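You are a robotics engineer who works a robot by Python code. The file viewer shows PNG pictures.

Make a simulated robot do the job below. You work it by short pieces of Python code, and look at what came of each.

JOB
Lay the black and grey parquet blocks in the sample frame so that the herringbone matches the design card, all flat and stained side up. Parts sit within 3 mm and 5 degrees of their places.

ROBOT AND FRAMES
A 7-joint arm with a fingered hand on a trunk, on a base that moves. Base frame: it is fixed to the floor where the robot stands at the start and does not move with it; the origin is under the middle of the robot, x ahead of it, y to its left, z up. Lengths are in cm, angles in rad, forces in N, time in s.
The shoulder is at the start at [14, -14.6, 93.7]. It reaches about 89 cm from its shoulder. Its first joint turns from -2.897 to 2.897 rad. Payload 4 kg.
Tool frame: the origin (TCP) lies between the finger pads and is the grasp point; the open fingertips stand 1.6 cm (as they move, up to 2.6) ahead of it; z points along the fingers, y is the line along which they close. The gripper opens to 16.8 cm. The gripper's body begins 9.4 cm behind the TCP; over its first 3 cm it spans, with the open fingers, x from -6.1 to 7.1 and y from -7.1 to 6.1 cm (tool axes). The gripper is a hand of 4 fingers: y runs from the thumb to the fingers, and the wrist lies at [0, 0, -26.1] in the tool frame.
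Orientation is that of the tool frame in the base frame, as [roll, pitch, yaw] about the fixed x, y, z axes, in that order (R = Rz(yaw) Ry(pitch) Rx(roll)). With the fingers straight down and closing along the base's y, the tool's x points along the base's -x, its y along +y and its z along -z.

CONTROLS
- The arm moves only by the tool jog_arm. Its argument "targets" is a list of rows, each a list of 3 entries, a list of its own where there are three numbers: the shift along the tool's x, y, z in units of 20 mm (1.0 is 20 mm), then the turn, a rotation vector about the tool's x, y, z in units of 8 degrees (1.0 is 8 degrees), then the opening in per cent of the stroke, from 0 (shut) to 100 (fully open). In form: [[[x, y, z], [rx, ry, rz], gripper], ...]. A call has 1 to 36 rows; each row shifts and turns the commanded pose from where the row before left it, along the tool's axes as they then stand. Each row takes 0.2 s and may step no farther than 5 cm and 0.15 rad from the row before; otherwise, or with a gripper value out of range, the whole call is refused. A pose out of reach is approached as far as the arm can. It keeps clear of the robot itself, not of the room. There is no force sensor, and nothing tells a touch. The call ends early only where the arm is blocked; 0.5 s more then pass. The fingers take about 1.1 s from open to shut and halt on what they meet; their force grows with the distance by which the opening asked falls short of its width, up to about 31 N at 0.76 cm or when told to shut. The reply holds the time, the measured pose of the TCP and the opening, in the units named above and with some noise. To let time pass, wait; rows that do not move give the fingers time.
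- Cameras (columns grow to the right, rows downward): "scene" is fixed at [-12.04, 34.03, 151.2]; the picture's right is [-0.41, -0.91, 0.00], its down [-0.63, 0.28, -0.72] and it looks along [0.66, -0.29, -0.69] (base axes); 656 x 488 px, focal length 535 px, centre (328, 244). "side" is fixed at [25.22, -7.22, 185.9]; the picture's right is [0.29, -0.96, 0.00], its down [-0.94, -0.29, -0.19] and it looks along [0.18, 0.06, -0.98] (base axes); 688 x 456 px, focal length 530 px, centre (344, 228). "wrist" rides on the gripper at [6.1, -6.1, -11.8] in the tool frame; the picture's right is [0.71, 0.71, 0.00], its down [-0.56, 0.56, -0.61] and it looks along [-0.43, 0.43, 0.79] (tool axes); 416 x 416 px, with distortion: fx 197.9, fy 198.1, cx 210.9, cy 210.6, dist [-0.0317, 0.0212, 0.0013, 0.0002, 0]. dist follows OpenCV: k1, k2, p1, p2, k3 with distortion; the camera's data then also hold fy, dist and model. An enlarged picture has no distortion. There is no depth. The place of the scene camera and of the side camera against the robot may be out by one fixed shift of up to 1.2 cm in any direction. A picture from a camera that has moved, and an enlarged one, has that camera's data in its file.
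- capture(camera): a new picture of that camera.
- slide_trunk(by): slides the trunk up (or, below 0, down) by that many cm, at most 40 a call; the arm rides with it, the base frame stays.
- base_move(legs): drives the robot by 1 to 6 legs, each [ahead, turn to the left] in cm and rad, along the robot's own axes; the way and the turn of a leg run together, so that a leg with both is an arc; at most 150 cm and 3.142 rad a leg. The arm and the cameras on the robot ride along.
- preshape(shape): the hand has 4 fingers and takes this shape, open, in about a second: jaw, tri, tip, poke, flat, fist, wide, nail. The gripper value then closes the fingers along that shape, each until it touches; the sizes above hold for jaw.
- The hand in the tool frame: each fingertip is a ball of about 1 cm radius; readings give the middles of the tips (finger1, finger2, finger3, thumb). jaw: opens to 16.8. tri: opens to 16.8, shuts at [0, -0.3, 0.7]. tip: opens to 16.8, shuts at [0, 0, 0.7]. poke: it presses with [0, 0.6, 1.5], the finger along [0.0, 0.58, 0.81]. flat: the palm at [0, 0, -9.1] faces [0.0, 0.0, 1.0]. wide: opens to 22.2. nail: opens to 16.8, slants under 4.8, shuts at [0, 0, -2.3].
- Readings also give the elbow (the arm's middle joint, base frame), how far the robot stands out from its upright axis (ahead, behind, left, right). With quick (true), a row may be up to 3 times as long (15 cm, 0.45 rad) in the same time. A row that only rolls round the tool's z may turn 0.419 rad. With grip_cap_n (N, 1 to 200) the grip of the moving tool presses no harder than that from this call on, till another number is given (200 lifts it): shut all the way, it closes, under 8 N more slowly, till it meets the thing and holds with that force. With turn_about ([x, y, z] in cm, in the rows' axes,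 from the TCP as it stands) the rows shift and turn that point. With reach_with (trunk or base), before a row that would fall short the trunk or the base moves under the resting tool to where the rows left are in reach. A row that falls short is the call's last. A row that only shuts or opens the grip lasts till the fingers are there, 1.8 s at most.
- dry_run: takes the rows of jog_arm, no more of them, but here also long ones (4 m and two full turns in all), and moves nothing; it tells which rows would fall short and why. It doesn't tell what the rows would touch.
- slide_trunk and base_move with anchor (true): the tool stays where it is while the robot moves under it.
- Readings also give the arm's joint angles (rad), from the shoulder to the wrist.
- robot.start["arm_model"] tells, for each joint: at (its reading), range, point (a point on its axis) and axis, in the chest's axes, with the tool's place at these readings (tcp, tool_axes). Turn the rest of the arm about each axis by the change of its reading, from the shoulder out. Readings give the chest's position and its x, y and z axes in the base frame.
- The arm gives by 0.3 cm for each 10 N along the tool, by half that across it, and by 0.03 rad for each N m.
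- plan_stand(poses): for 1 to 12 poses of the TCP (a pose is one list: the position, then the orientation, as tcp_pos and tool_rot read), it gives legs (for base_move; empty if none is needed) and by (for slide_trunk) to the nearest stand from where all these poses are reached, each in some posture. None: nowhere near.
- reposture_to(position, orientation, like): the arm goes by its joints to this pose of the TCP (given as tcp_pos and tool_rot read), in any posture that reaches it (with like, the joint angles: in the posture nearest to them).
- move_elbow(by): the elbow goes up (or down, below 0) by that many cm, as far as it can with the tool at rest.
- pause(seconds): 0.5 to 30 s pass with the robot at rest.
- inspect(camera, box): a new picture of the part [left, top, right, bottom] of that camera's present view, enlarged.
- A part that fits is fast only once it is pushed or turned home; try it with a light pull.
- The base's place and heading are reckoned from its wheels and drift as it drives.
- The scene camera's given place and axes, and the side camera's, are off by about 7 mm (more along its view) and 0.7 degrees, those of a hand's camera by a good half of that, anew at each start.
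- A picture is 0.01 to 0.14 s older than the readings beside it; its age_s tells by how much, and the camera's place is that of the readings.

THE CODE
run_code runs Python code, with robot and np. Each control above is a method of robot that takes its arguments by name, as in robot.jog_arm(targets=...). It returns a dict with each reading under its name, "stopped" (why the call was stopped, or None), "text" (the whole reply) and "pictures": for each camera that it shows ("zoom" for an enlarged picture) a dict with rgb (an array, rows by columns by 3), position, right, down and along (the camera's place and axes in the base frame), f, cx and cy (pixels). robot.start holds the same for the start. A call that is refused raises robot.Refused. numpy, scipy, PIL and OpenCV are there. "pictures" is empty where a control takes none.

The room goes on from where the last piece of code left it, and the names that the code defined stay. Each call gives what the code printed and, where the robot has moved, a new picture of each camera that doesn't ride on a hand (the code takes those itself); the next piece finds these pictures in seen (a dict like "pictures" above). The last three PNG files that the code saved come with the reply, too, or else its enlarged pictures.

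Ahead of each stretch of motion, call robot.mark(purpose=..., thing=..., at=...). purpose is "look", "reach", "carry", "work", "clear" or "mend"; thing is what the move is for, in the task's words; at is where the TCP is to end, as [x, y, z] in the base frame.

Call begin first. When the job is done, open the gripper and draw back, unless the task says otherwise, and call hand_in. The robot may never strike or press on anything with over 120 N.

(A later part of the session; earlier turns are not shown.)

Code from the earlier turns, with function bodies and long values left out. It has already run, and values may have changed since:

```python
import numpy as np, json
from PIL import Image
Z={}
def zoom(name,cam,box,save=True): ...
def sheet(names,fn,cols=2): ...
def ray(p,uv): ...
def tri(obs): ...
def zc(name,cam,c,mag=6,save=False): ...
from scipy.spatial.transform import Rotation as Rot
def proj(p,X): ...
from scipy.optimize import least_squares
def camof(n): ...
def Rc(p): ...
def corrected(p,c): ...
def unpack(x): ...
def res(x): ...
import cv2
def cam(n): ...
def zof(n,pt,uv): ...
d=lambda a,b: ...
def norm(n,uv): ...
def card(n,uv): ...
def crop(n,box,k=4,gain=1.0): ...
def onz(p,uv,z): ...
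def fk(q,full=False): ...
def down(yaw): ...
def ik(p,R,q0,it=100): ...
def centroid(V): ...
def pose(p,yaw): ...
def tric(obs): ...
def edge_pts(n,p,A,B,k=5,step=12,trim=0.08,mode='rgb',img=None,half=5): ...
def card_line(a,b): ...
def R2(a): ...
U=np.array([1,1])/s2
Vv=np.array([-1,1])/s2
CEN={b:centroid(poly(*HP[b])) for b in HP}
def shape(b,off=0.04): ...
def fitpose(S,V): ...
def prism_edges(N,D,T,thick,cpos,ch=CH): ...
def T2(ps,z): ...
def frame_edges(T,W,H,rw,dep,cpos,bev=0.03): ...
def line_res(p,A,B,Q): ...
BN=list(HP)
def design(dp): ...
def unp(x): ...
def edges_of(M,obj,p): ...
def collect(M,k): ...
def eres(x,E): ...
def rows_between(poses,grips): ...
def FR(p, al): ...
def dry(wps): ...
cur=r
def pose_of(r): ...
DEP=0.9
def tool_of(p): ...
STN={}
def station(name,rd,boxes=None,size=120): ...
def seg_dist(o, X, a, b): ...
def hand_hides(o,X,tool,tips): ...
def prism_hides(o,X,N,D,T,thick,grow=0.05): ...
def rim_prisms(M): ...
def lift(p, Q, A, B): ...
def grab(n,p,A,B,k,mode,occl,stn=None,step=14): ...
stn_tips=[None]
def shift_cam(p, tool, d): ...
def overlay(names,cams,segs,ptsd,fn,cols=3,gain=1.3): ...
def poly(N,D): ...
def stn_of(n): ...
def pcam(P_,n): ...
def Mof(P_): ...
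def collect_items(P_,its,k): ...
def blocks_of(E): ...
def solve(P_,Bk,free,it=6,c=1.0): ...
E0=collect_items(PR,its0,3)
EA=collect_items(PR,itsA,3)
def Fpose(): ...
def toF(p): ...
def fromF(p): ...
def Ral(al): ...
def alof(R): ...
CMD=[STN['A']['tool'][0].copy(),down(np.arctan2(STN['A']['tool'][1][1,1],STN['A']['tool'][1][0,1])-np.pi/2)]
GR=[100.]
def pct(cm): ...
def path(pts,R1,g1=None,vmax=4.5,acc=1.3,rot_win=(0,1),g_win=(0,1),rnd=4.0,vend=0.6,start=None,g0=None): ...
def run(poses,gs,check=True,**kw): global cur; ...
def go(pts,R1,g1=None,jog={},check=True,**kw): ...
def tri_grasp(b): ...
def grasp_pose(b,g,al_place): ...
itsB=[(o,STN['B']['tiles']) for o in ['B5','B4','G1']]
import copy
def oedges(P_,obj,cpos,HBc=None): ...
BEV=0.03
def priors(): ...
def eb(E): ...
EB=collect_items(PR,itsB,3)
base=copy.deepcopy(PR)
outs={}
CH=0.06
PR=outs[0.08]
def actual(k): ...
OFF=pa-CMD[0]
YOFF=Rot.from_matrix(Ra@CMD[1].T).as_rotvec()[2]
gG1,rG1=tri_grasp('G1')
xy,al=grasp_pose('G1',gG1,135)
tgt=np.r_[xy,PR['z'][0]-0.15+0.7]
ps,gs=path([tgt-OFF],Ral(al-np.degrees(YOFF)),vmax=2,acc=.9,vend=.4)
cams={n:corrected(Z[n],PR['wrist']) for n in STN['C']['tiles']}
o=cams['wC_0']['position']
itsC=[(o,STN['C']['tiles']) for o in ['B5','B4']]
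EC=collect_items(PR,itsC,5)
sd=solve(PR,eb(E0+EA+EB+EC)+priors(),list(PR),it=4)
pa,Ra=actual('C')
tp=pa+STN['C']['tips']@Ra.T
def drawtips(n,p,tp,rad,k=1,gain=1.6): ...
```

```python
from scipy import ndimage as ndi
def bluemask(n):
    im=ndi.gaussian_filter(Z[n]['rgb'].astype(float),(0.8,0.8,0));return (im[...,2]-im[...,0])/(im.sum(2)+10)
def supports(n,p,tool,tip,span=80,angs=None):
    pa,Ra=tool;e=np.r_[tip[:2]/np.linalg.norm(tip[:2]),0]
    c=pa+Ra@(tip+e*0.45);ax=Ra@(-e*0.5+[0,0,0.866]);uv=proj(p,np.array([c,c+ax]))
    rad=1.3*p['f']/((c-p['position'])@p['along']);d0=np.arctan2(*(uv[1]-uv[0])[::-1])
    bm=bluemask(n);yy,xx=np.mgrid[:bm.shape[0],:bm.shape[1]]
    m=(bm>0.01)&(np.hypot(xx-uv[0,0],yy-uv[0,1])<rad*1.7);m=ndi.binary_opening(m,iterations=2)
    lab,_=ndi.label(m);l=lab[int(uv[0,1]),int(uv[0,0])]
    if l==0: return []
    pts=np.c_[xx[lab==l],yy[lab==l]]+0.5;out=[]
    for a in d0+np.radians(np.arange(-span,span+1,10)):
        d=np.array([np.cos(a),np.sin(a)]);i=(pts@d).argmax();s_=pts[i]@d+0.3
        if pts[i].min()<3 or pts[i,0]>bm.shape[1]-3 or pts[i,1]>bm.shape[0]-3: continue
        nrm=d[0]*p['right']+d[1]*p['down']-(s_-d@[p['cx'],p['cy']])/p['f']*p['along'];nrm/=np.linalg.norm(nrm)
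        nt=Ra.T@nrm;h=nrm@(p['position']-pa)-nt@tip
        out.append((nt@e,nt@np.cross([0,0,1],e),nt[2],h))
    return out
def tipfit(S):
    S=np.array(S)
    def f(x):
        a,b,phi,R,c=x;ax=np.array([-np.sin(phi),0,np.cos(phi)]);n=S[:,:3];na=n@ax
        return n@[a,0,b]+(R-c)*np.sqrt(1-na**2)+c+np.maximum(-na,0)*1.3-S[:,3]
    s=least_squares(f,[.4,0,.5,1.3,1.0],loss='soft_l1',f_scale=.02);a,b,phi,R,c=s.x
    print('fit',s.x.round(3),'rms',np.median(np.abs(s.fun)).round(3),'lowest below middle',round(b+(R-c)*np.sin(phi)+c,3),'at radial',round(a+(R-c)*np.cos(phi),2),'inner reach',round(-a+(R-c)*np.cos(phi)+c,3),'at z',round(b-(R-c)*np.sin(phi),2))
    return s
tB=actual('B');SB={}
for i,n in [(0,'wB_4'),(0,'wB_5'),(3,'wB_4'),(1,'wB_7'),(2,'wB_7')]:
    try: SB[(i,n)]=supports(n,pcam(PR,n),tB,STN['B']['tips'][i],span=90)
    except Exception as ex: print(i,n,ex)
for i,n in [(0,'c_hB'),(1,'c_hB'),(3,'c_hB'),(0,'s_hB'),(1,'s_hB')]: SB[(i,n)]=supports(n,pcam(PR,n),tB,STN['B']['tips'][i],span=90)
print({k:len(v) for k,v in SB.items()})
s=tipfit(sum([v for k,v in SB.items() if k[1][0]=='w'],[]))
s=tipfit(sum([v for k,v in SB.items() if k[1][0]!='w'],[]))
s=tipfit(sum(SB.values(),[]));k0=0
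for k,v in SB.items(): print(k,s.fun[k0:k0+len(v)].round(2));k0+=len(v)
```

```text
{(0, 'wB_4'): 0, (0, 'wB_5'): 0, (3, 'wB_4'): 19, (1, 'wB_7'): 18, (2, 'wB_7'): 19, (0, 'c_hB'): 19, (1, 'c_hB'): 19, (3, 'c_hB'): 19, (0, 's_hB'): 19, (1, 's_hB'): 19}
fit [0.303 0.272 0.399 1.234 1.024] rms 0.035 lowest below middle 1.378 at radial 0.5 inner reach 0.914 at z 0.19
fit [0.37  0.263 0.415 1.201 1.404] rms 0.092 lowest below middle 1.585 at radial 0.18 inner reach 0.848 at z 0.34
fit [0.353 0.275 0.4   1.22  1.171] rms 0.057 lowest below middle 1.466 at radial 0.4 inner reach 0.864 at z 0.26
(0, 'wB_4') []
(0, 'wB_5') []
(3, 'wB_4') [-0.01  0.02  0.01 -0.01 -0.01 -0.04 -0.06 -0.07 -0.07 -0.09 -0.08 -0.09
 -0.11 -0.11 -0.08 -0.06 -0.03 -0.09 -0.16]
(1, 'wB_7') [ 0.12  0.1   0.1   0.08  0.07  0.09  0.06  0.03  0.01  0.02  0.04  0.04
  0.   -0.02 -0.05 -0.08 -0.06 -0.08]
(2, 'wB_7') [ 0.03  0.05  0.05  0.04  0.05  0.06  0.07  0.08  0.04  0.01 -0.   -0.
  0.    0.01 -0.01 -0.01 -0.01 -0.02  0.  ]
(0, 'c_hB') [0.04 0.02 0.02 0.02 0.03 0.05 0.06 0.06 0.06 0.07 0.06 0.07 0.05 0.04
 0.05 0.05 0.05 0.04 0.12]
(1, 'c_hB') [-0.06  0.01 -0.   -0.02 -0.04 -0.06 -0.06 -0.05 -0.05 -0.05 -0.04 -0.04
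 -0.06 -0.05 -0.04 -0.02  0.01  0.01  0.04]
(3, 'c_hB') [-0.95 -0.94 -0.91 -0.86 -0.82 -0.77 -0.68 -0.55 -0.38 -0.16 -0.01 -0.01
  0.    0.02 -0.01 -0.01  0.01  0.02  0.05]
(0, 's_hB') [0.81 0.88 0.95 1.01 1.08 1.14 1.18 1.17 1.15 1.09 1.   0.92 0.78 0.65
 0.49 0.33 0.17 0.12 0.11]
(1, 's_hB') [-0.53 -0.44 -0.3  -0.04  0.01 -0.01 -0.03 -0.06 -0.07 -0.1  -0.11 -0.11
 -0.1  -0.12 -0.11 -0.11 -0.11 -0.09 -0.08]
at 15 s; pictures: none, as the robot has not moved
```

```python
def stcam(n,k=None): return pcam(PR,n)
P_=copy.deepcopy(PR);Eg=collect_items(P_,[('G1',STN['C']['tiles'])],6);solve(P_,eb(Eg),['G1'],c=3)
print(P_['G1']-PR['G1'])
def inhand_from(ps,k):
    pa,Ra=actual(k);R,t=T2(ps,PR['z'][0]);return Ra.T@R,Ra.T@(t-pa)
HELD=inhand_from(P_['G1'],'C');print(HELD[1])
def place_pose(b,H,d=(0,0,0),lift=0.0):
    """tool pose (vertical) that puts held block b at its design place + d (dx,dy,dth), bottom `lift` above the floor"""
    th=Fpose()[1]+d[2];xy=fromF(CEN[b]+np.array(d[:2]));ztop=PR['z'][2]-DEP+PR['z'][1]+lift
    Rb0=down(0)@H[0];yaw=th-np.arctan2(Rb0[1,0],Rb0[0,0]);R=down(yaw)
    return np.r_[xy,ztop]-R@H[1],R
pp,Rp=place_pose('G1',HELD,(0.08,0.08,0),lift=1.6);print(toF(pp),alof(Rp))
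OFF=actual('C')[0]-CMD[0]
robot.mark(purpose='carry',thing='grey corner block',at=(pp-[0,0,.8]).round(1).tolist())
go([CMD[0]+[0,0,5],pp+[0,0,3],pp],Rp,rot_win=(.1,.9),rnd=3)
station('D',cur)
print(STN['D']['tool'][0]-CMD[0])
PR['stD']=np.zeros(6)
cams={n:pcam(PR,n) for n in STN['D']['tiles']};o=cams['wD_0']['position'];pa,Ra=actual('D')
segs=[e[:2] for e in oedges(PR,'F',o)]+[e[:2] for e in prism_edges(*design(PR['dp'])['G1'],(Ra@HELD[0],pa+Ra@HELD[1]),PR['z'][1],o,ch=CH)]
overlay(STN['D']['tiles'],cams,segs,{},'ov.png')
zc('c_hD','scene',(360,280),5,True);
```

```text
[0.06198444 0.14406405 0.00286684]
[-1.1481528   0.11913112  0.67159937]
[-11.37670645  -7.98415387  78.33514827] 134.96367627492086
16 rows t 19.9 cmdF [-11.38  -7.98  78.34] al 134.96 err [-0.2   0.06  0.13] [ 0.0004 -0.0002 -0.0036] open 4.93 
 tips [[2.92, 0.07, 0.65], [-0.02, 3.18, 0.69], [-3.72, 0.05, 0.66], [-0.01, -3.14, 0.57]] 
 q [1.052, -2.012, 0.347, 2.281, -0.002, 0.515, 0.183] trunk [-52.6, 6.4]
[-0.19274383  0.04884544  0.15127952]
c_hD 2664.4 171.1 64.7 (488, 656, 3)
at 20 s; pictures: scene, side, ov.png, c_hD.png
```

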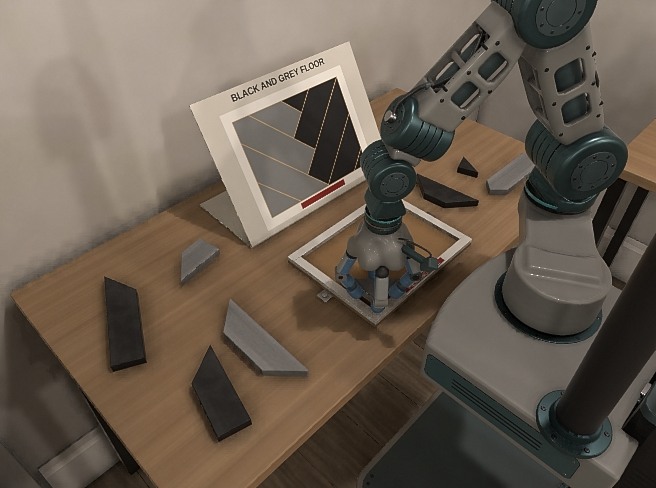

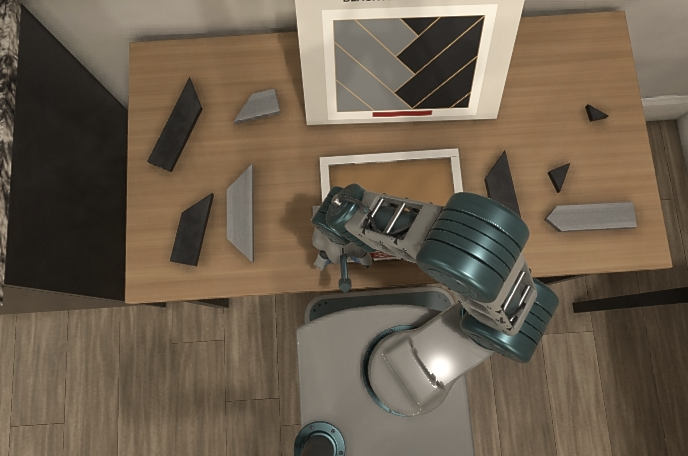

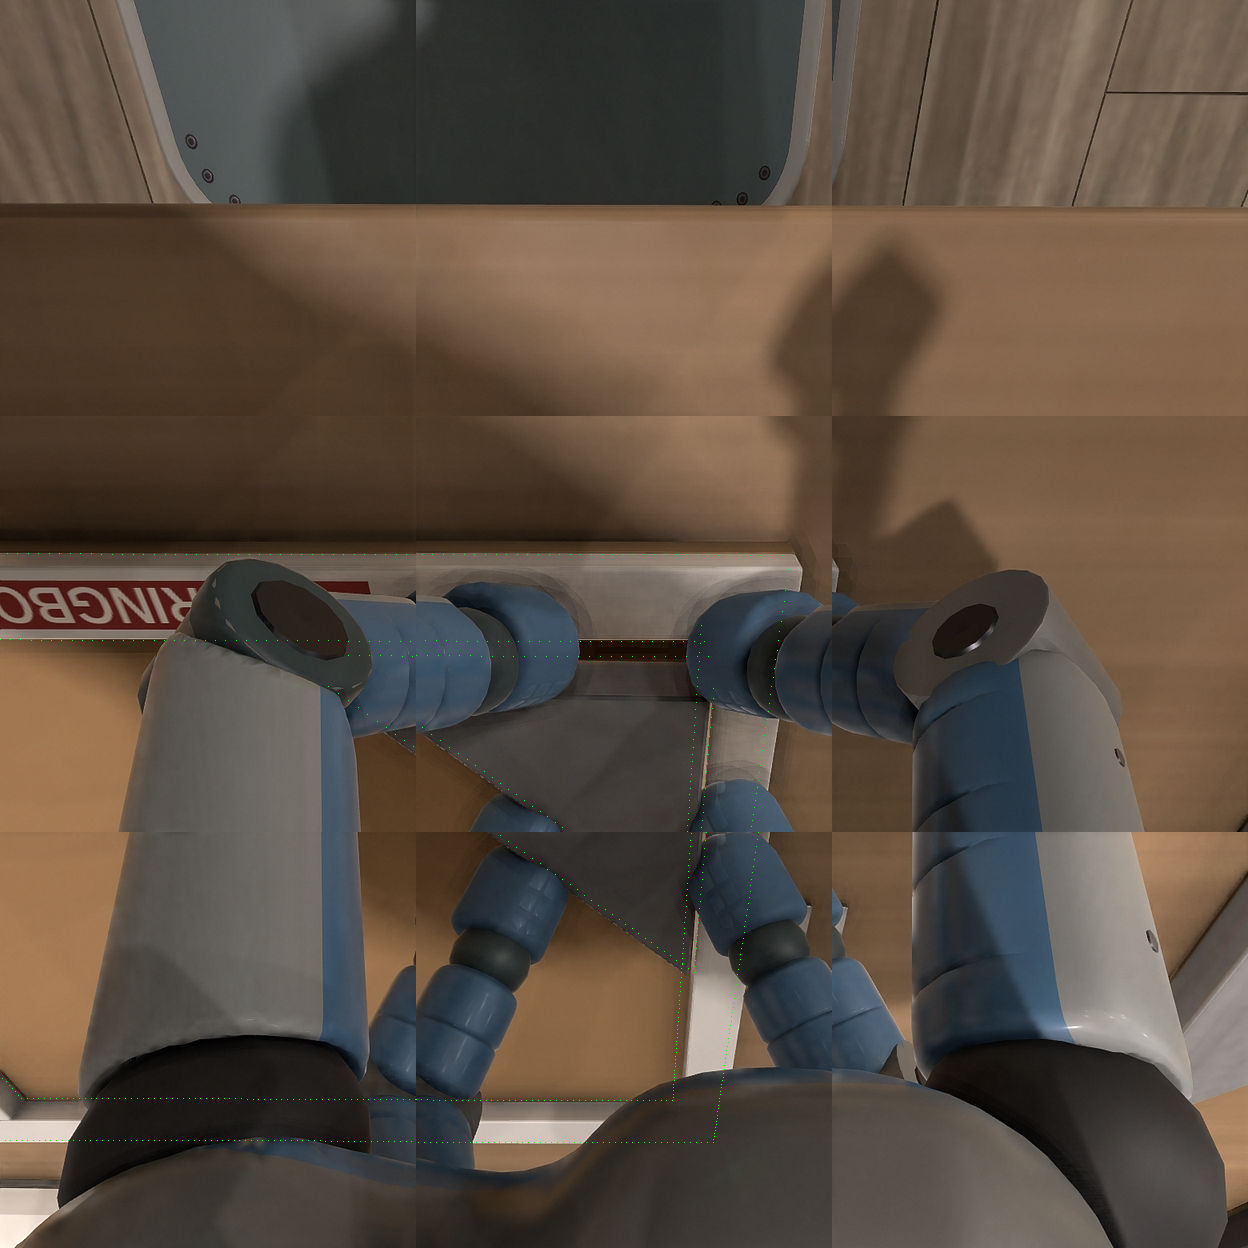

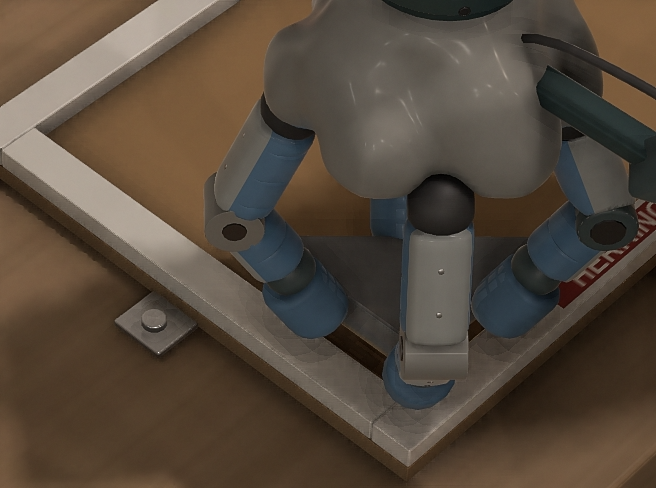

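```python
PLACED={}   # block -> (x,y,th) in frame coordinates
def placedT(P_,b):
    q=P_['p'+b];c,th=P_['F'][:2],P_['F'][2]
    return T2(np.r_[c+R2(th)@(CEN[b]+q[:2]),th+q[2]],P_['z'][2]-DEP+P_['z'][1])
def actualP(P_,k):
    p,R=STN[k]['tool'];d=P_['st'+k];return p+d[:3],Rot.from_rotvec(d[3:]).as_matrix()@R
def heldT(P_,k):
    pa,Ra=actualP(P_,k);H=STN[k]['H0'];d=P_['h'+k]
    return Ra@Rot.from_rotvec(d[3:]).as_matrix()@H[0],pa+Ra@(H[1]+d[:3])
def objT(P_,obj):
    if obj[0]=='h': return STN[obj[1:]]['held'],heldT(P_,obj[1:])
    if obj[0]=='p': return obj[1:],placedT(P_,obj[1:])
    return obj,T2(P_[obj],P_['z'][0])
_dc={}
def des(P_):
    key=P_['dp'].tobytes()
    if key not in _dc:
        if len(_dc)>50: _dc.clear()
        _dc[key]=design(P_['dp'])
    return _dc[key]
def oedges(P_,obj,cpos,HBc=None):
    if obj=='F':
        m=Mof(P_);return frame_edges(T2(m['F'],m['zf']),m['W'],m['H'],m['rw'],m['dep'],cpos,bev=BEV)
    b,T=objT(P_,obj);N,D=des(P_)[b];R,t=T;c=R.T@(cpos-t);V=poly(N,D);Vi=poly(N,D-CH);m=len(D);o1=[];o2=[]
    for i in range(m):
        h=N[i]@c[:2]-D[i];j=(i+1)%m
        if h>0: A,B,z,k=V[i],V[j],-P_['z'][1],'near'
        elif c[2]>-h: A,B,z,k=V[i],V[j],-CH,'far'
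        else: A,B,z,k=Vi[i],Vi[j],0,'far'
        o1.append((R@np.r_[A,z]+t,R@np.r_[B,z]+t,k,i))
        o2.append((R@np.r_[V[i],-CH]+t,R@np.r_[V[j],-CH]+t,'neartop' if h>0.08*c[2] else 'skip',i))
    return o1+o2
def prisms(P_,objs):
    out=[]
    for o in objs:
        if o=='F': out+=[(o,x) for x in rim_prisms(Mof(P_))]
        else: b,T=objT(P_,o);out.append((o,(*des(P_)[b],T,P_['z'][1])))
    return out
def collect2(P_,objs,imgs,k,stn,occ=None):
    E=[];pr=prisms(P_,occ or objs);tool=actualP(P_,stn) if stn else None
    for obj in objs:
        oc=[x for o,x in pr if o!=obj];b=obj if obj=='F' else objT(P_,obj)[0]
        for n in imgs:
            p=pcam(P_,n);L=[];stn_tips[0]=STN[stn]['tips'] if stn else None
            for j,(A,B,kind,i) in enumerate(oedges(P_,obj,p['position'])):
                if kind=='skip': continue
                kk=k*p['f']/max(((A+B)/2-p['position'])@p['along'],5)
                Q=grab(n,p,A,B,max(2.5,min(kk,20)),'rgb' if kind=='neartop' or not(kind.endswith('bot') or (b[0]=='G' and obj[0] not in 'hp')) else 'chroma',oc,tool)
                if len(Q): L.append((j,Q,1.0 if kind=='far' or kind.endswith('_top') else (3 if kind=='neartop' else (1.5 if obj[0]=='h' else 3))))
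            if L: E.append((obj,n,L))
    return E
def eb(E):
    Bk=[]
    for obj,n,L in E:
        deps=[camof(n),'z',obj]+(['dp'] if obj!='F' else [])+(['st'+stn_of(n)] if camof(n)=='wrist' else [])+(['st'+obj[1:]] if obj[0]=='h' else [])+(['F'] if obj[0]=='p' else [])
        def f(P_,obj=obj,n=n,L=L):
            p=pcam(P_,n);ed=oedges(P_,obj,p['position'])
            return np.concatenate([line_res(p,ed[j][0],ed[j][1],Q)/sg for j,Q,sg in L])/0.6
        Bk.append((deps,f,True))
    return Bk
def hand_hides(o,X,tool,tips):
    p,R=tool;h=np.zeros(len(X),bool)
    for t in tips:
        e=np.r_[t[:2]/np.linalg.norm(t[:2]),0];base=e*3.8+[0,0,-9.4];t=t+e*.4+[0,0,.15]
        ch=t-base;L=np.linalg.norm(ch);bow=np.sqrt(max(5.8**2-(L/2)**2,0.2))
        out=np.cross(np.cross(ch,e),ch);out/=np.linalg.norm(out);mid=(base+t)/2+out*bow
        h|=seg_dist(o,X,p+R@t,p+R@mid)<1.5;h|=seg_dist(o,X,p+R@mid,p+R@base)<1.55
    h|=seg_dist(o,X,p+R@[0,0,-12],p+R@[0,0,-30])<(5.2 if np.linalg.norm(o-p)<20 else 6.5)
    return h
def show(P_,E,imgs,fn='ov.png',cols=3,gain=1.4):
    cams={n:pcam(P_,n) for n in imgs};pt={};objs=list(dict.fromkeys(e[0] for e in E))
    for obj,n,L in E:
        for j,Q,sg in L: pt.setdefault(n,[]).extend(Q)
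    overlay(imgs,cams,[e[:2] for o in objs for e in oedges(P_,o,cams[imgs[0]]['position']) if e[2]!='skip'],pt,fn,cols,gain)
def report(P_,E):
    d={}
    for obj,n,L in E:
        p=pcam(P_,n);ed=oedges(P_,obj,p['position'])
        for j,Q,sg in L:
            d.setdefault((obj,camof(n),ed[j][3],ed[j][2]),[]).extend(line_res(p,ed[j][0],ed[j][1],Q))
    print('; '.join(f"{k[0]} {k[1][:2]} {k[2]}{k[3]} n{len(v)} {np.median(v):+.1f}" for k,v in d.items()))
def hpri(k,sg=(.15,.15,.1,.03,.03,.03)): return [(['h'+k],lambda P_:P_['h'+k]/np.array(sg),False)]
def spri(k,sg=(.15,.15,.1,.002,.002,.004)): return [(['st'+k],lambda P_:P_['st'+k]/np.array(sg),False)]
STN['D'].update(held='G1',H0=HELD);PR['hD']=np.zeros(6)
im=STN['D']['tiles'][3:]
for k,c in ((.3,6),(.15,3),(.08,1)):
    ED=collect2(PR,['F','hD'],im,k,'D');sd=solve(PR,eb(ED)+hpri('D')+spri('D'),['stD','hD'],c=c)
print(PR['stD'].round(4),sd['stD'].round(4),'\n',PR['hD'].round(4),sd['hD'].round(4));report(PR,ED);show(PR,ED,im)
```

```text
[ 0.1636 -0.2674 -0.0468  0.0008  0.0021 -0.0003] [0.0116 0.0236 0.0413 0.0017 0.0012 0.0009] 
 [-0.052  -0.0434 -0.2094  0.0101  0.0195  0.0114] [0.0159 0.0253 0.0386 0.0042 0.0113 0.0027]
F wr 1in_top n13 +0.1; F wr 1out_bot n42 -0.2; F wr 0out_top n3 +0.2; F wr 3in_bot n3 -0.2; F wr 3out_top n4 +0.1; F wr 0in_bot n4 -0.4; hD wr 0far n10 +0.1; hD wr 1near n7 +0.3; hD wr 2far n18 +0.1; hD wr 1neartop n9 -0.6
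at 20 s; pictures: ov.png
```

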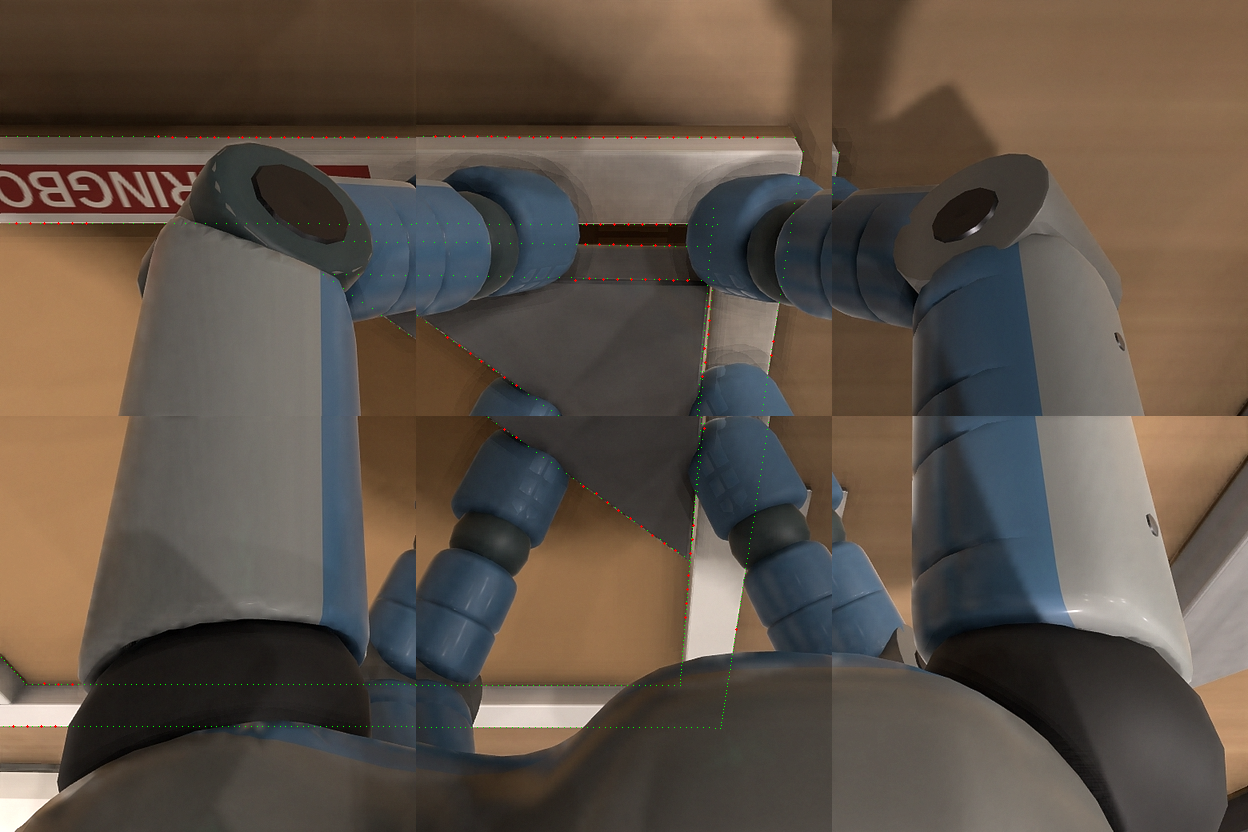

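```python
zc('c_hD','scene',(372,295),6)
im=STN['D']['tiles'][3:]
for k,c in ((.2,6),(.1,2),(.08,1)):
    ED=collect2(PR,['F','hD'],im+['c_hD'],k,'D');sd=solve(PR,eb(ED)+hpri('D')+spri('D'),['stD','hD'],c=c)
print(PR['stD'].round(4),sd['stD'].round(4),'\n',PR['hD'].round(4),sd['hD'].round(4));report(PR,ED);show(PR,ED,['c_hD'],'ov2.png',1,1.7)
def rel(P_,k):
    b=STN[k]['held'];R,t=heldT(P_,k);N,D=des(P_)[b];V=poly(N,D);Vb=toF(np.c_[V,np.full(len(V),-P_['z'][1])]@R.T+t)
    cb=toF(t-R[:,2]*P_['z'][1]);th=np.arctan2(R[1,0],R[0,0])-Fpose()[1];th=(th+np.pi)%(2*np.pi)-np.pi
    print(b,'bottom offset',(cb[:2]-CEN[b]).round(3),'turn',round(th,4),'bottom above floor',(Vb[:,2]-(P_['z'][2]-DEP)).round(2))
    return np.r_[cb[:2]-CEN[b],th],cb[2]-(P_['z'][2]-DEP)
rel(PR,'D')
P_=copy.deepcopy(PR)
sd=solve(P_,eb(E0+EA+EB+EC+ED)+priors()+hpri('D'),list(P_),it=4)
for k in ['wrist','z','F','dp','stA','stB','stC','stD','hD']: print(k,P_[k].round(4),sd[k].round(3))
```

```text
c_hD 3220.2 60.2 -59.9 (488, 656, 3)
[ 0.1605 -0.2769 -0.0287  0.0014  0.0023 -0.0003] [0.0083 0.0128 0.0183 0.0015 0.001  0.0008] 
 [-0.1144  0.0039 -0.0921  0.001  -0.0029  0.0066] [0.0153 0.0191 0.0296 0.0036 0.0083 0.0024]
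F wr 1in_top n13 +0.1; F wr 1out_bot n42 -0.2; F wr 0out_top n3 +0.2; F wr 3in_bot n3 -0.2; F wr 3out_top n4 +0.1; F wr 0in_bot n4 -0.4; F sc 0in_top n16 -0.4; F sc 0out_bot n29 -0.9; F sc 1in_top n1 -0.6; F sc 1out_bot n25 -0.8; hD wr 0far n10 +0.1; hD wr 1near n6 +0.7; hD wr 2far n16 -0.0; hD wr 1neartop n8 -2.0; hD sc 0near n4 +1.9; hD sc 2far n7 +0.3; hD sc 0neartop n3 -1.2
G1 bottom offset [0.364 0.051] turn -0.0081 bottom above floor [1.81 1.81 1.82]
wrist [-0.064  -0.1863 -0.3102 -0.0008  0.0025 -0.0026] [0.087 0.062 0.058 0.001 0.001 0.002]
z [75.3936  1.5262 75.385   0.9307] [0.069 0.013 0.069 0.013]
F [53.9376 -8.7977 -1.2105 26.4848 19.4853  1.7902] [0.063 0.073 0.002 0.036 0.026 0.006]
dp [ 5.5225  0.1629  2.9914 26.4764 19.4691  0.0282] [0.009 0.007 0.01  0.045 0.039 0.004]
stA [-0.0241  0.0642  0.0529  0.0014 -0.0013  0.0009] [0.045 0.048 0.041 0.001 0.001 0.001]
stB [-0.0247 -0.0441  0.0436  0.0001  0.0009 -0.0008] [0.043 0.043 0.035 0.001 0.001 0.001]
stC [-0.0183  0.0051 -0.034  -0.0012 -0.0012  0.0005] [0.044 0.044 0.04  0.001 0.001 0.001]
stD [ 0.0549 -0.0858 -0.0559  0.0008  0.0012 -0.0002] [0.062 0.06  0.038 0.001 0.001 0.001]
hD [-0.2083 -0.003  -0.0445  0.0004  0.001   0.0073] [0.068 0.07  0.065 0.004 0.008 0.003]
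at 20 s; pictures: ov2.png
```

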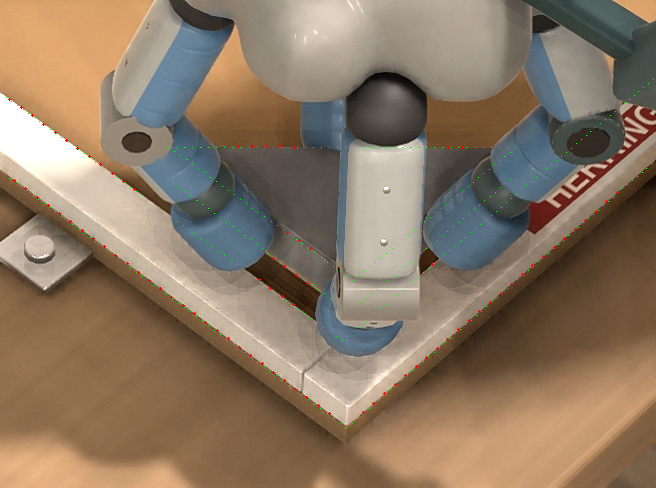

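```python
PR=P_
def correct(k,d,h,tilt=False):
    """commanded pose that moves the held block from its measured pose to offset d, bottom h above the floor"""
    q,hz=rel(PR,k);R,t=heldT(PR,k);cb=t-R[:,2]*PR['z'][1]
    Rd=Rot.from_euler('z',d[2]-q[2]).as_matrix()
    if tilt: Rd=Rot.from_euler('z',Fpose()[1]+d[2]).as_matrix()@R.T
    tgt=np.r_[fromF(CEN[STN[k]['held']]+np.array(d[:2])),PR['z'][2]-DEP+h]
    return tgt+Rd@(CMD[0]-cb),Rd@CMD[1]
pp,Rp=correct('D',(0.1,0.1,0),1.0)
go([pp],Rp,vmax=.6,acc=.6,vend=.3)
def held_now(k): 
    pa,Ra=actual(k);R,t=heldT(PR,k);return Ra.T@R,Ra.T@(t-pa)
LOW=[(x,y) for y in (105,210) for x in (38,148,258)]
def measure(name,prev,b,H0,placed,cz,boxes=LOW,hs=(.05,.05,.05,.01,.01,.01),ks=((.2,5),(.1,2),(.07,1)),extra=[],free=[]):
    station(name,cur,boxes);PR['st'+name]=PR['st'+prev].copy() if prev else np.zeros(6)
    STN[name].update(held=b,H0=H0,cmd=(CMD[0].copy(),CMD[1].copy()));PR['h'+name]=np.zeros(6);im=list(STN[name]['tiles'])
    if cz is not None:
        zc('c_'+name,'scene',proj(pcam(PR,'c0'),cz[0])[0],cz[1]);im.append('c_'+name)
    objs=['F']+['p'+x for x in placed]+(['h'+name] if b else [])
    for k,c in ks:
        E=collect2(PR,objs,im,k,name)
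        sd=solve(PR,eb(E)+(hpri(name,hs) if b else [])+spri(name)+extra,['st'+name]+(['h'+name] if b else [])+free,c=c)
    STN[name]['E']=E;pa,Ra=actual(name)
    print('actual-cmd',(pa-CMD[0]).round(3),Rot.from_matrix(Ra@CMD[1].T).as_rotvec().round(4),'st',PR['st'+name].round(3),'sd',sd['st'+name].round(3))
    if b: print('in hand',PR['h'+name].round(3),sd['h'+name].round(3));rel(PR,name)
    report(PR,E);show(PR,E,STN[name]['tiles'])
    if cz is not None: show(PR,E,['c_'+name],'ov2.png',1,1.6)
    return E
measure('E','D','G1',held_now('D'),[],(fromF([-10,-7,76]),6));
```

```text
G1 bottom offset [0.348 0.048] turn -0.008 bottom above floor [1.79 1.8  1.79]
3 rows t 21.1 cmdF [-11.48  -7.97  77.54] al 135.46 err [-0.12  0.32  0.01] [0.0003 0.0021 0.0004] open 4.87 
 tips [[2.92, 0.07, 0.65], [-0.02, 3.18, 0.69], [-3.72, 0.05, 0.66], [-0.01, -3.14, 0.57]] 
 q [1.042, -2.005, 0.38, 2.272, -0.002, 0.487, 0.18] trunk [-52.6, 6.4]
c_E 3220.2 42.1 -35.9 (488, 656, 3)
actual-cmd [-0.111  0.071  0.03 ] [0.0019 0.0021 0.0006] st [ 0.029 -0.118  0.055  0.001  0.002  0.001] sd [0.008 0.01  0.017 0.002 0.001 0.001]
in hand [-0.083 -0.01   0.054 -0.011  0.028 -0.006] [0.016 0.019 0.025 0.003 0.006 0.002]
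G1 bottom offset [0.024 0.198] turn 0.0083 bottom above floor [0.89 0.99 0.76]
F wr 1in_top n13 -0.0; F wr 1out_bot n41 -0.0; F wr 0out_top n4 -0.0; F wr 3in_bot n5 -0.5; F wr 3out_top n5 +0.1; F wr 0in_bot n4 -0.5; F sc 0in_top n7 -0.2; F sc 0out_bot n27 -0.5; F sc 1in_top n1 -1.2; F sc 1out_bot n26 -0.4; hE wr 0far n10 -0.1; hE wr 1near n5 -3.0; hE wr 2far n14 -0.1; hE wr 1neartop n8 -4.5; hE sc 0near n4 +0.6; hE sc 2far n8 -0.0; hE sc 0neartop n3 -0.9
at 21 s; pictures: scene, side, ov.png, ov2.png
```

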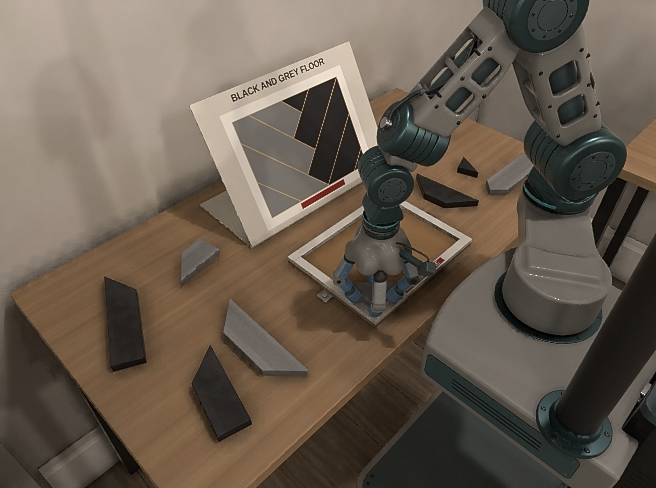

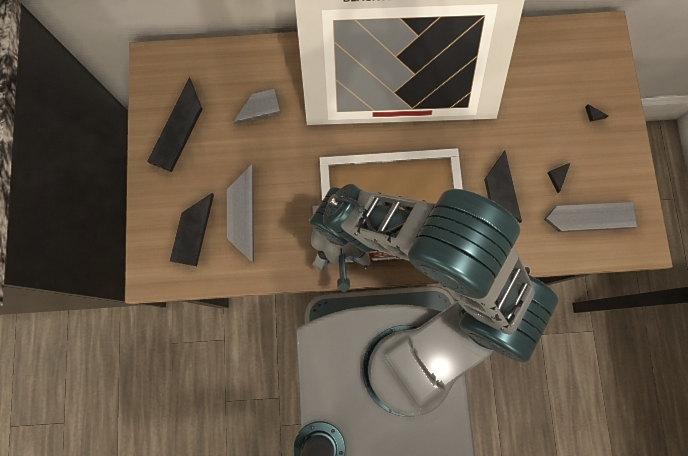

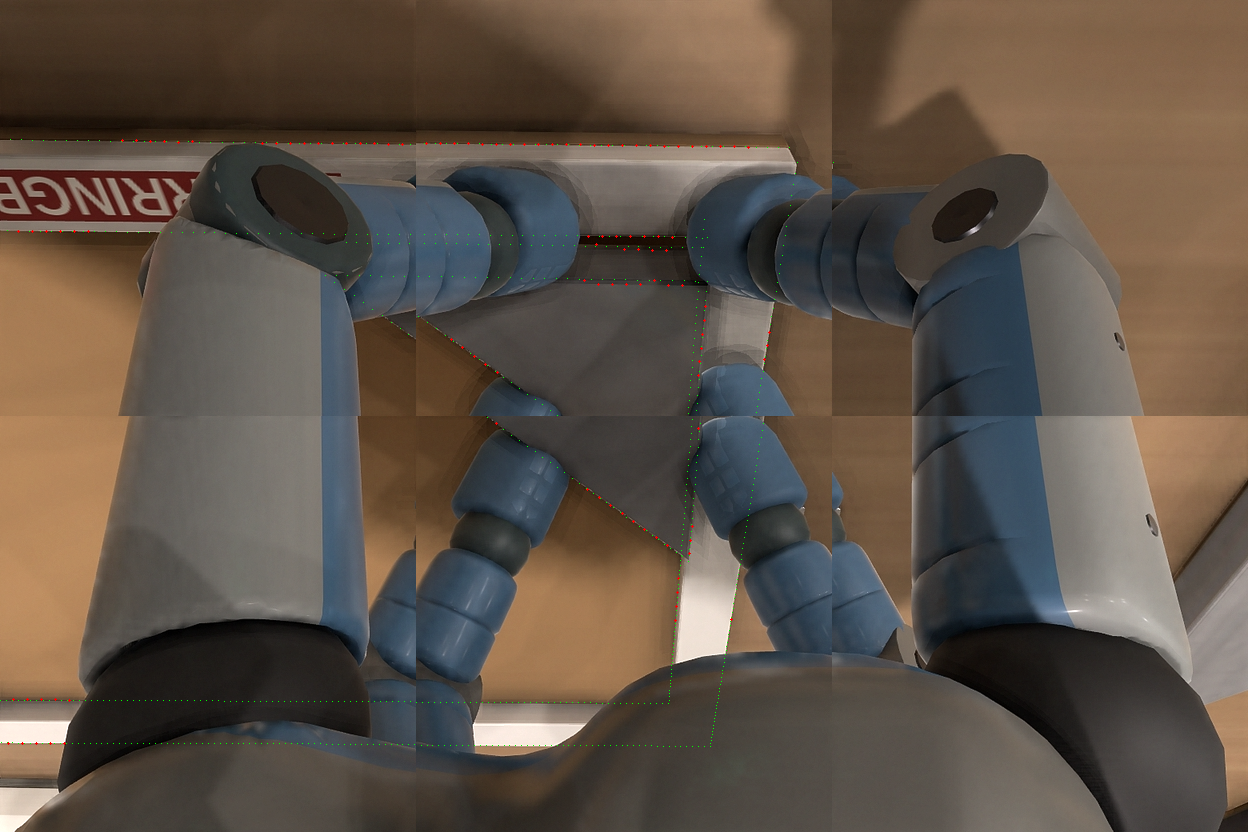

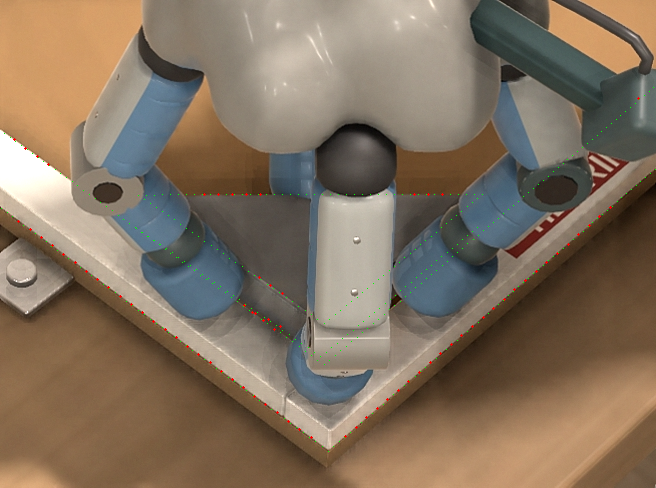

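```python
def pair(ns,box,k=3,gain=2.0,fn='pair.png'):
    ims=[crop(n,box,k,gain) for n in ns];S=Image.new('RGB',(sum(i.width for i in ims),ims[0].height))
    x=0
    for i in ims: S.paste(i,(x,0));x+=i.width
    S.save(fn)
pair(['wD_4','wE_1'],(140,200,340,416),3)
pair(['wD_7','wE_4'],(120,0,340,200),3,fn='pair2.png')
```

```text
at 21 s; pictures: pair.png, pair2.png
```

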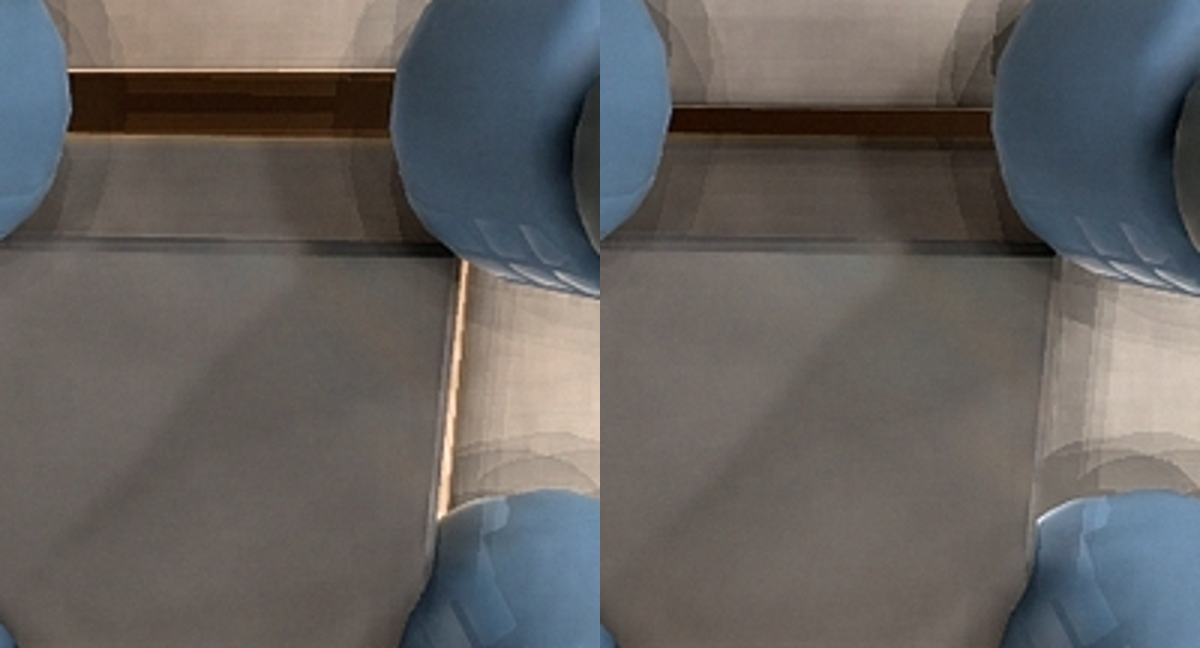

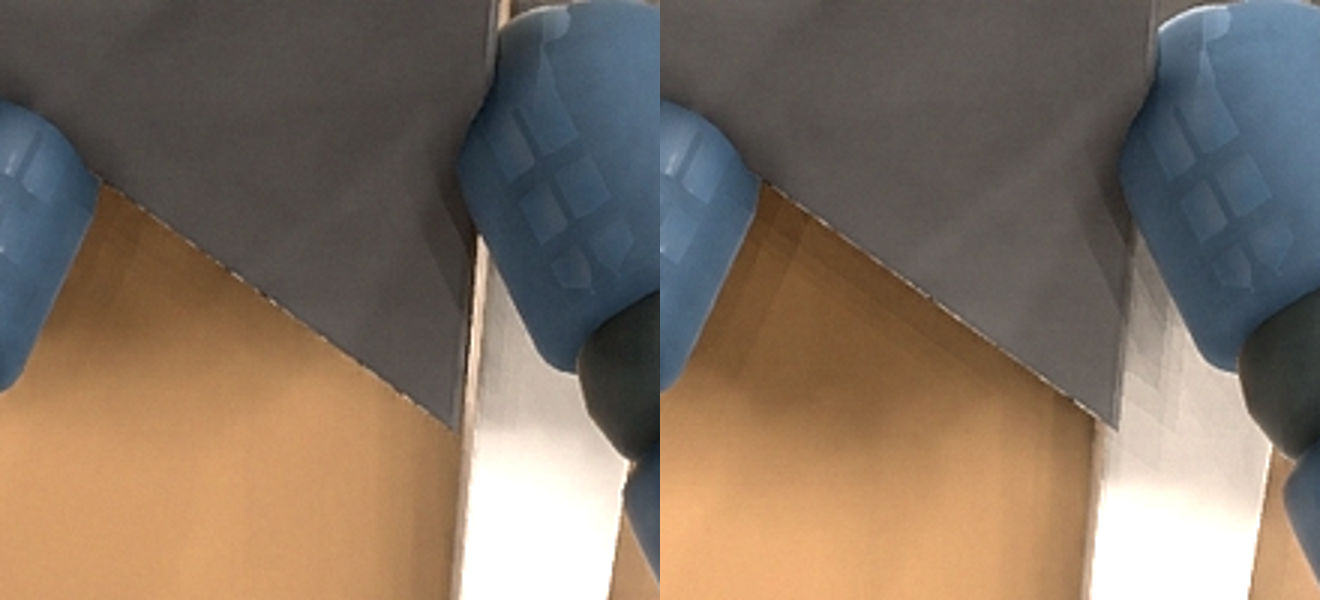

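```python
robot.mark(purpose='clear',thing='grey corner block',at=CMD[0].round(1).tolist())
run([tuple(CMD)]*2,[pct(6.4)],check=False)
PR['pG1']=np.array([.1,.1,0.])
def ppri(b,sg=(.3,.3,.03)): return [(['p'+b],lambda P_:P_['p'+b]/np.array(sg),False)]
measure('F','E',None,None,['G1'],(fromF([-10,-7,76]),6),extra=ppri('G1'),free=['pG1']);print(PR['pG1'])
```

```text
1 rows t 22.4 cmdF [-11.48  -7.97  77.54] al 135.46 err [-0.12  0.3   0.04] [0.0003 0.0021 0.0004] open 6.43 
 tips [[4.17, 0.04, 0.55], [0.03, 4.18, 0.66], [-4.21, -0.04, 0.61], [0.03, -4.02, 0.61]] 
 q [1.042, -2.007, 0.38, 2.274, -0.002, 0.487, 0.18] trunk [-52.6, 6.4]
c_F 3220.2 42.1 -35.9 (488, 656, 3)
actual-cmd [-0.115  0.057  0.094] [0.0025 0.0026 0.0005] st [ 0.029 -0.108  0.083  0.001  0.003  0.001] sd [0.009 0.01  0.02  0.001 0.001 0.001]
F wr 1in_top n12 -0.1; F wr 0out_top n11 -0.1; F wr 1out_bot n16 -0.3; F wr 3in_bot n4 -0.4; F wr 3out_top n4 +0.1; F wr 0in_bot n4 -0.8; F sc 0in_top n10 -0.2; F sc 0out_bot n24 -0.5; F sc 1in_top n2 -0.7; F sc 1out_bot n18 -0.4; pG1 wr 2far n26 +0.1; pG1 wr 0far n18 +0.9; pG1 wr 1neartop n13 +1.8; pG1 sc 2far n10 +0.4; pG1 sc 0neartop n6 -0.9; pG1 sc 1neartop n1 -0.4
[ 0.07075022  0.47758698 -0.01246998]
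at 22 s; pictures: scene, side, ov.png, ov2.png
```

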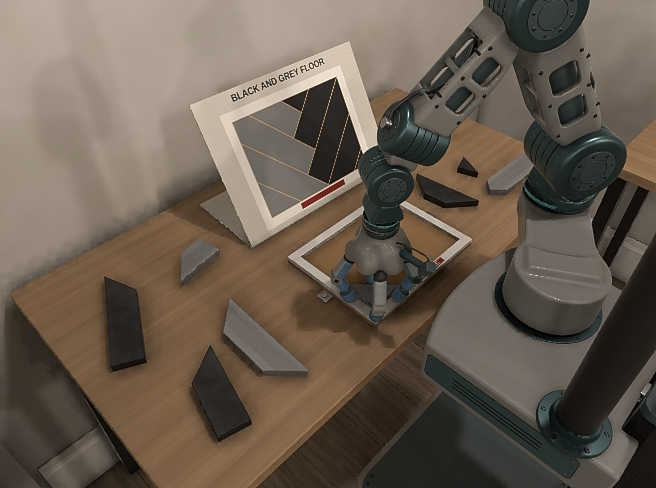

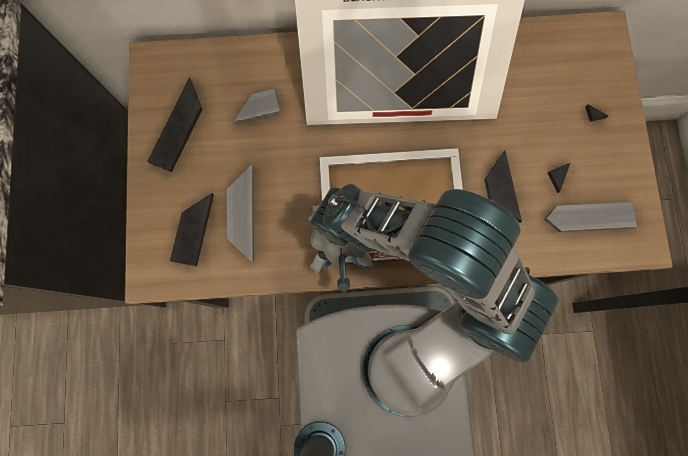

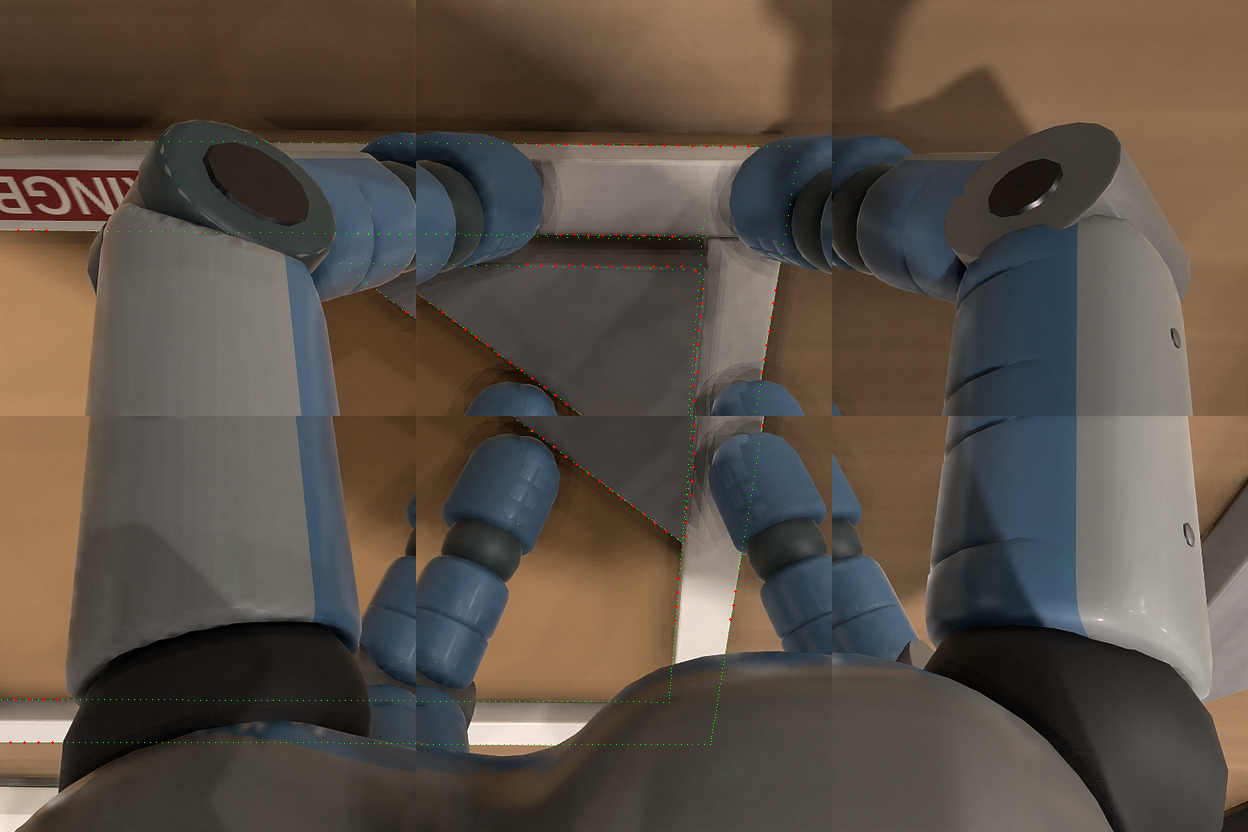

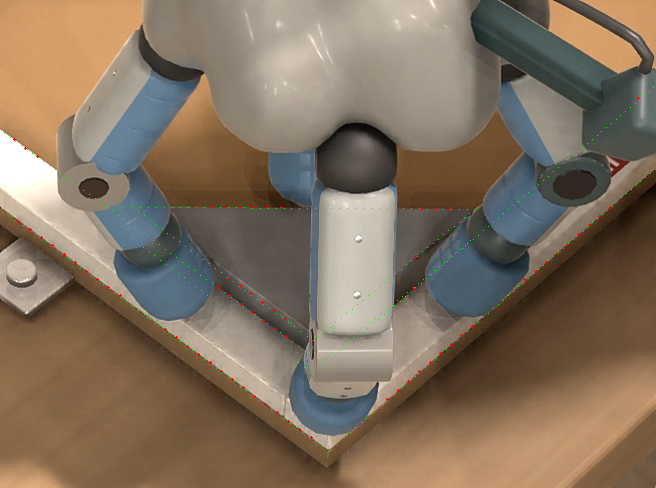

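```python
pa,Ra=actual('F');q=toF(pa);print(q,q[:2]@U)
du=-14.76-q[:2]@U;dv=-0.25
d=np.r_[R2(Fpose()[1])@(U*du+Vv*dv),0];print(du)
robot.mark(purpose='work',thing='grey corner block',at=(CMD[0]+d).round(1).tolist())
p0=CMD[0].copy()
ps=[tuple(CMD)]+[(p0+d*f+[0,0,.2],CMD[1]) for f in (.25,.55,.8,1)]
run(ps,[GR[0]]*4,check=False)
PR['pG1']=np.array([0,0,0.])
measure('G','F',None,None,['G1'],(fromF([-10,-7,76]),6),extra=ppri('G1'),free=['pG1']);print(PR['pG1'])
```

```text
[-11.57815996  -8.05821165  77.63804329] -13.885011527034397
-0.8749884729656028
4 rows t 23.6 cmdF [-11.93  -8.77  77.74] al 135.46 err [0.01 0.21 0.04] [-0.0005  0.0002  0.0004] open 6.49 
 tips [[4.17, 0.04, 0.55], [0.01, 4.14, 0.69], [-4.31, -0.03, 0.77], [0.03, -4.02, 0.61]] 
 q [1.035, -2.03, 0.368, 2.281, 0.0, 0.492, 0.209] trunk [-52.6, 6.4]
c_G 3220.2 42.1 -35.9 (488, 656, 3)
actual-cmd [-0.009  0.005  0.075] [0.0003 0.0015 0.0002] st [ 0.04  -0.044  0.079  0.002  0.002  0.001] sd [0.01  0.011 0.02  0.001 0.001 0.001]
F wr 1in_top n12 -0.1; F wr 1out_bot n14 -0.2; F wr 0out_top n13 -0.1; F wr 3in_bot n4 -0.3; F wr 3out_top n4 +0.0; F wr 0in_bot n5 -0.7; F sc 0in_top n10 -0.1; F sc 0out_bot n20 -0.5; F sc 1in_top n1 +2.0; F sc 1out_bot n6 -0.5; pG1 wr 2far n19 +0.1; pG1 wr 0far n18 +0.1; pG1 wr 1neartop n13 +1.4; pG1 sc 2far n11 +0.5; pG1 sc 0neartop n7 -0.7; pG1 sc 1neartop n4 +1.0
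[0.03634358 0.1666703  0.00052442]
at 24 s; pictures: scene, side, ov.png, ov2.png
```

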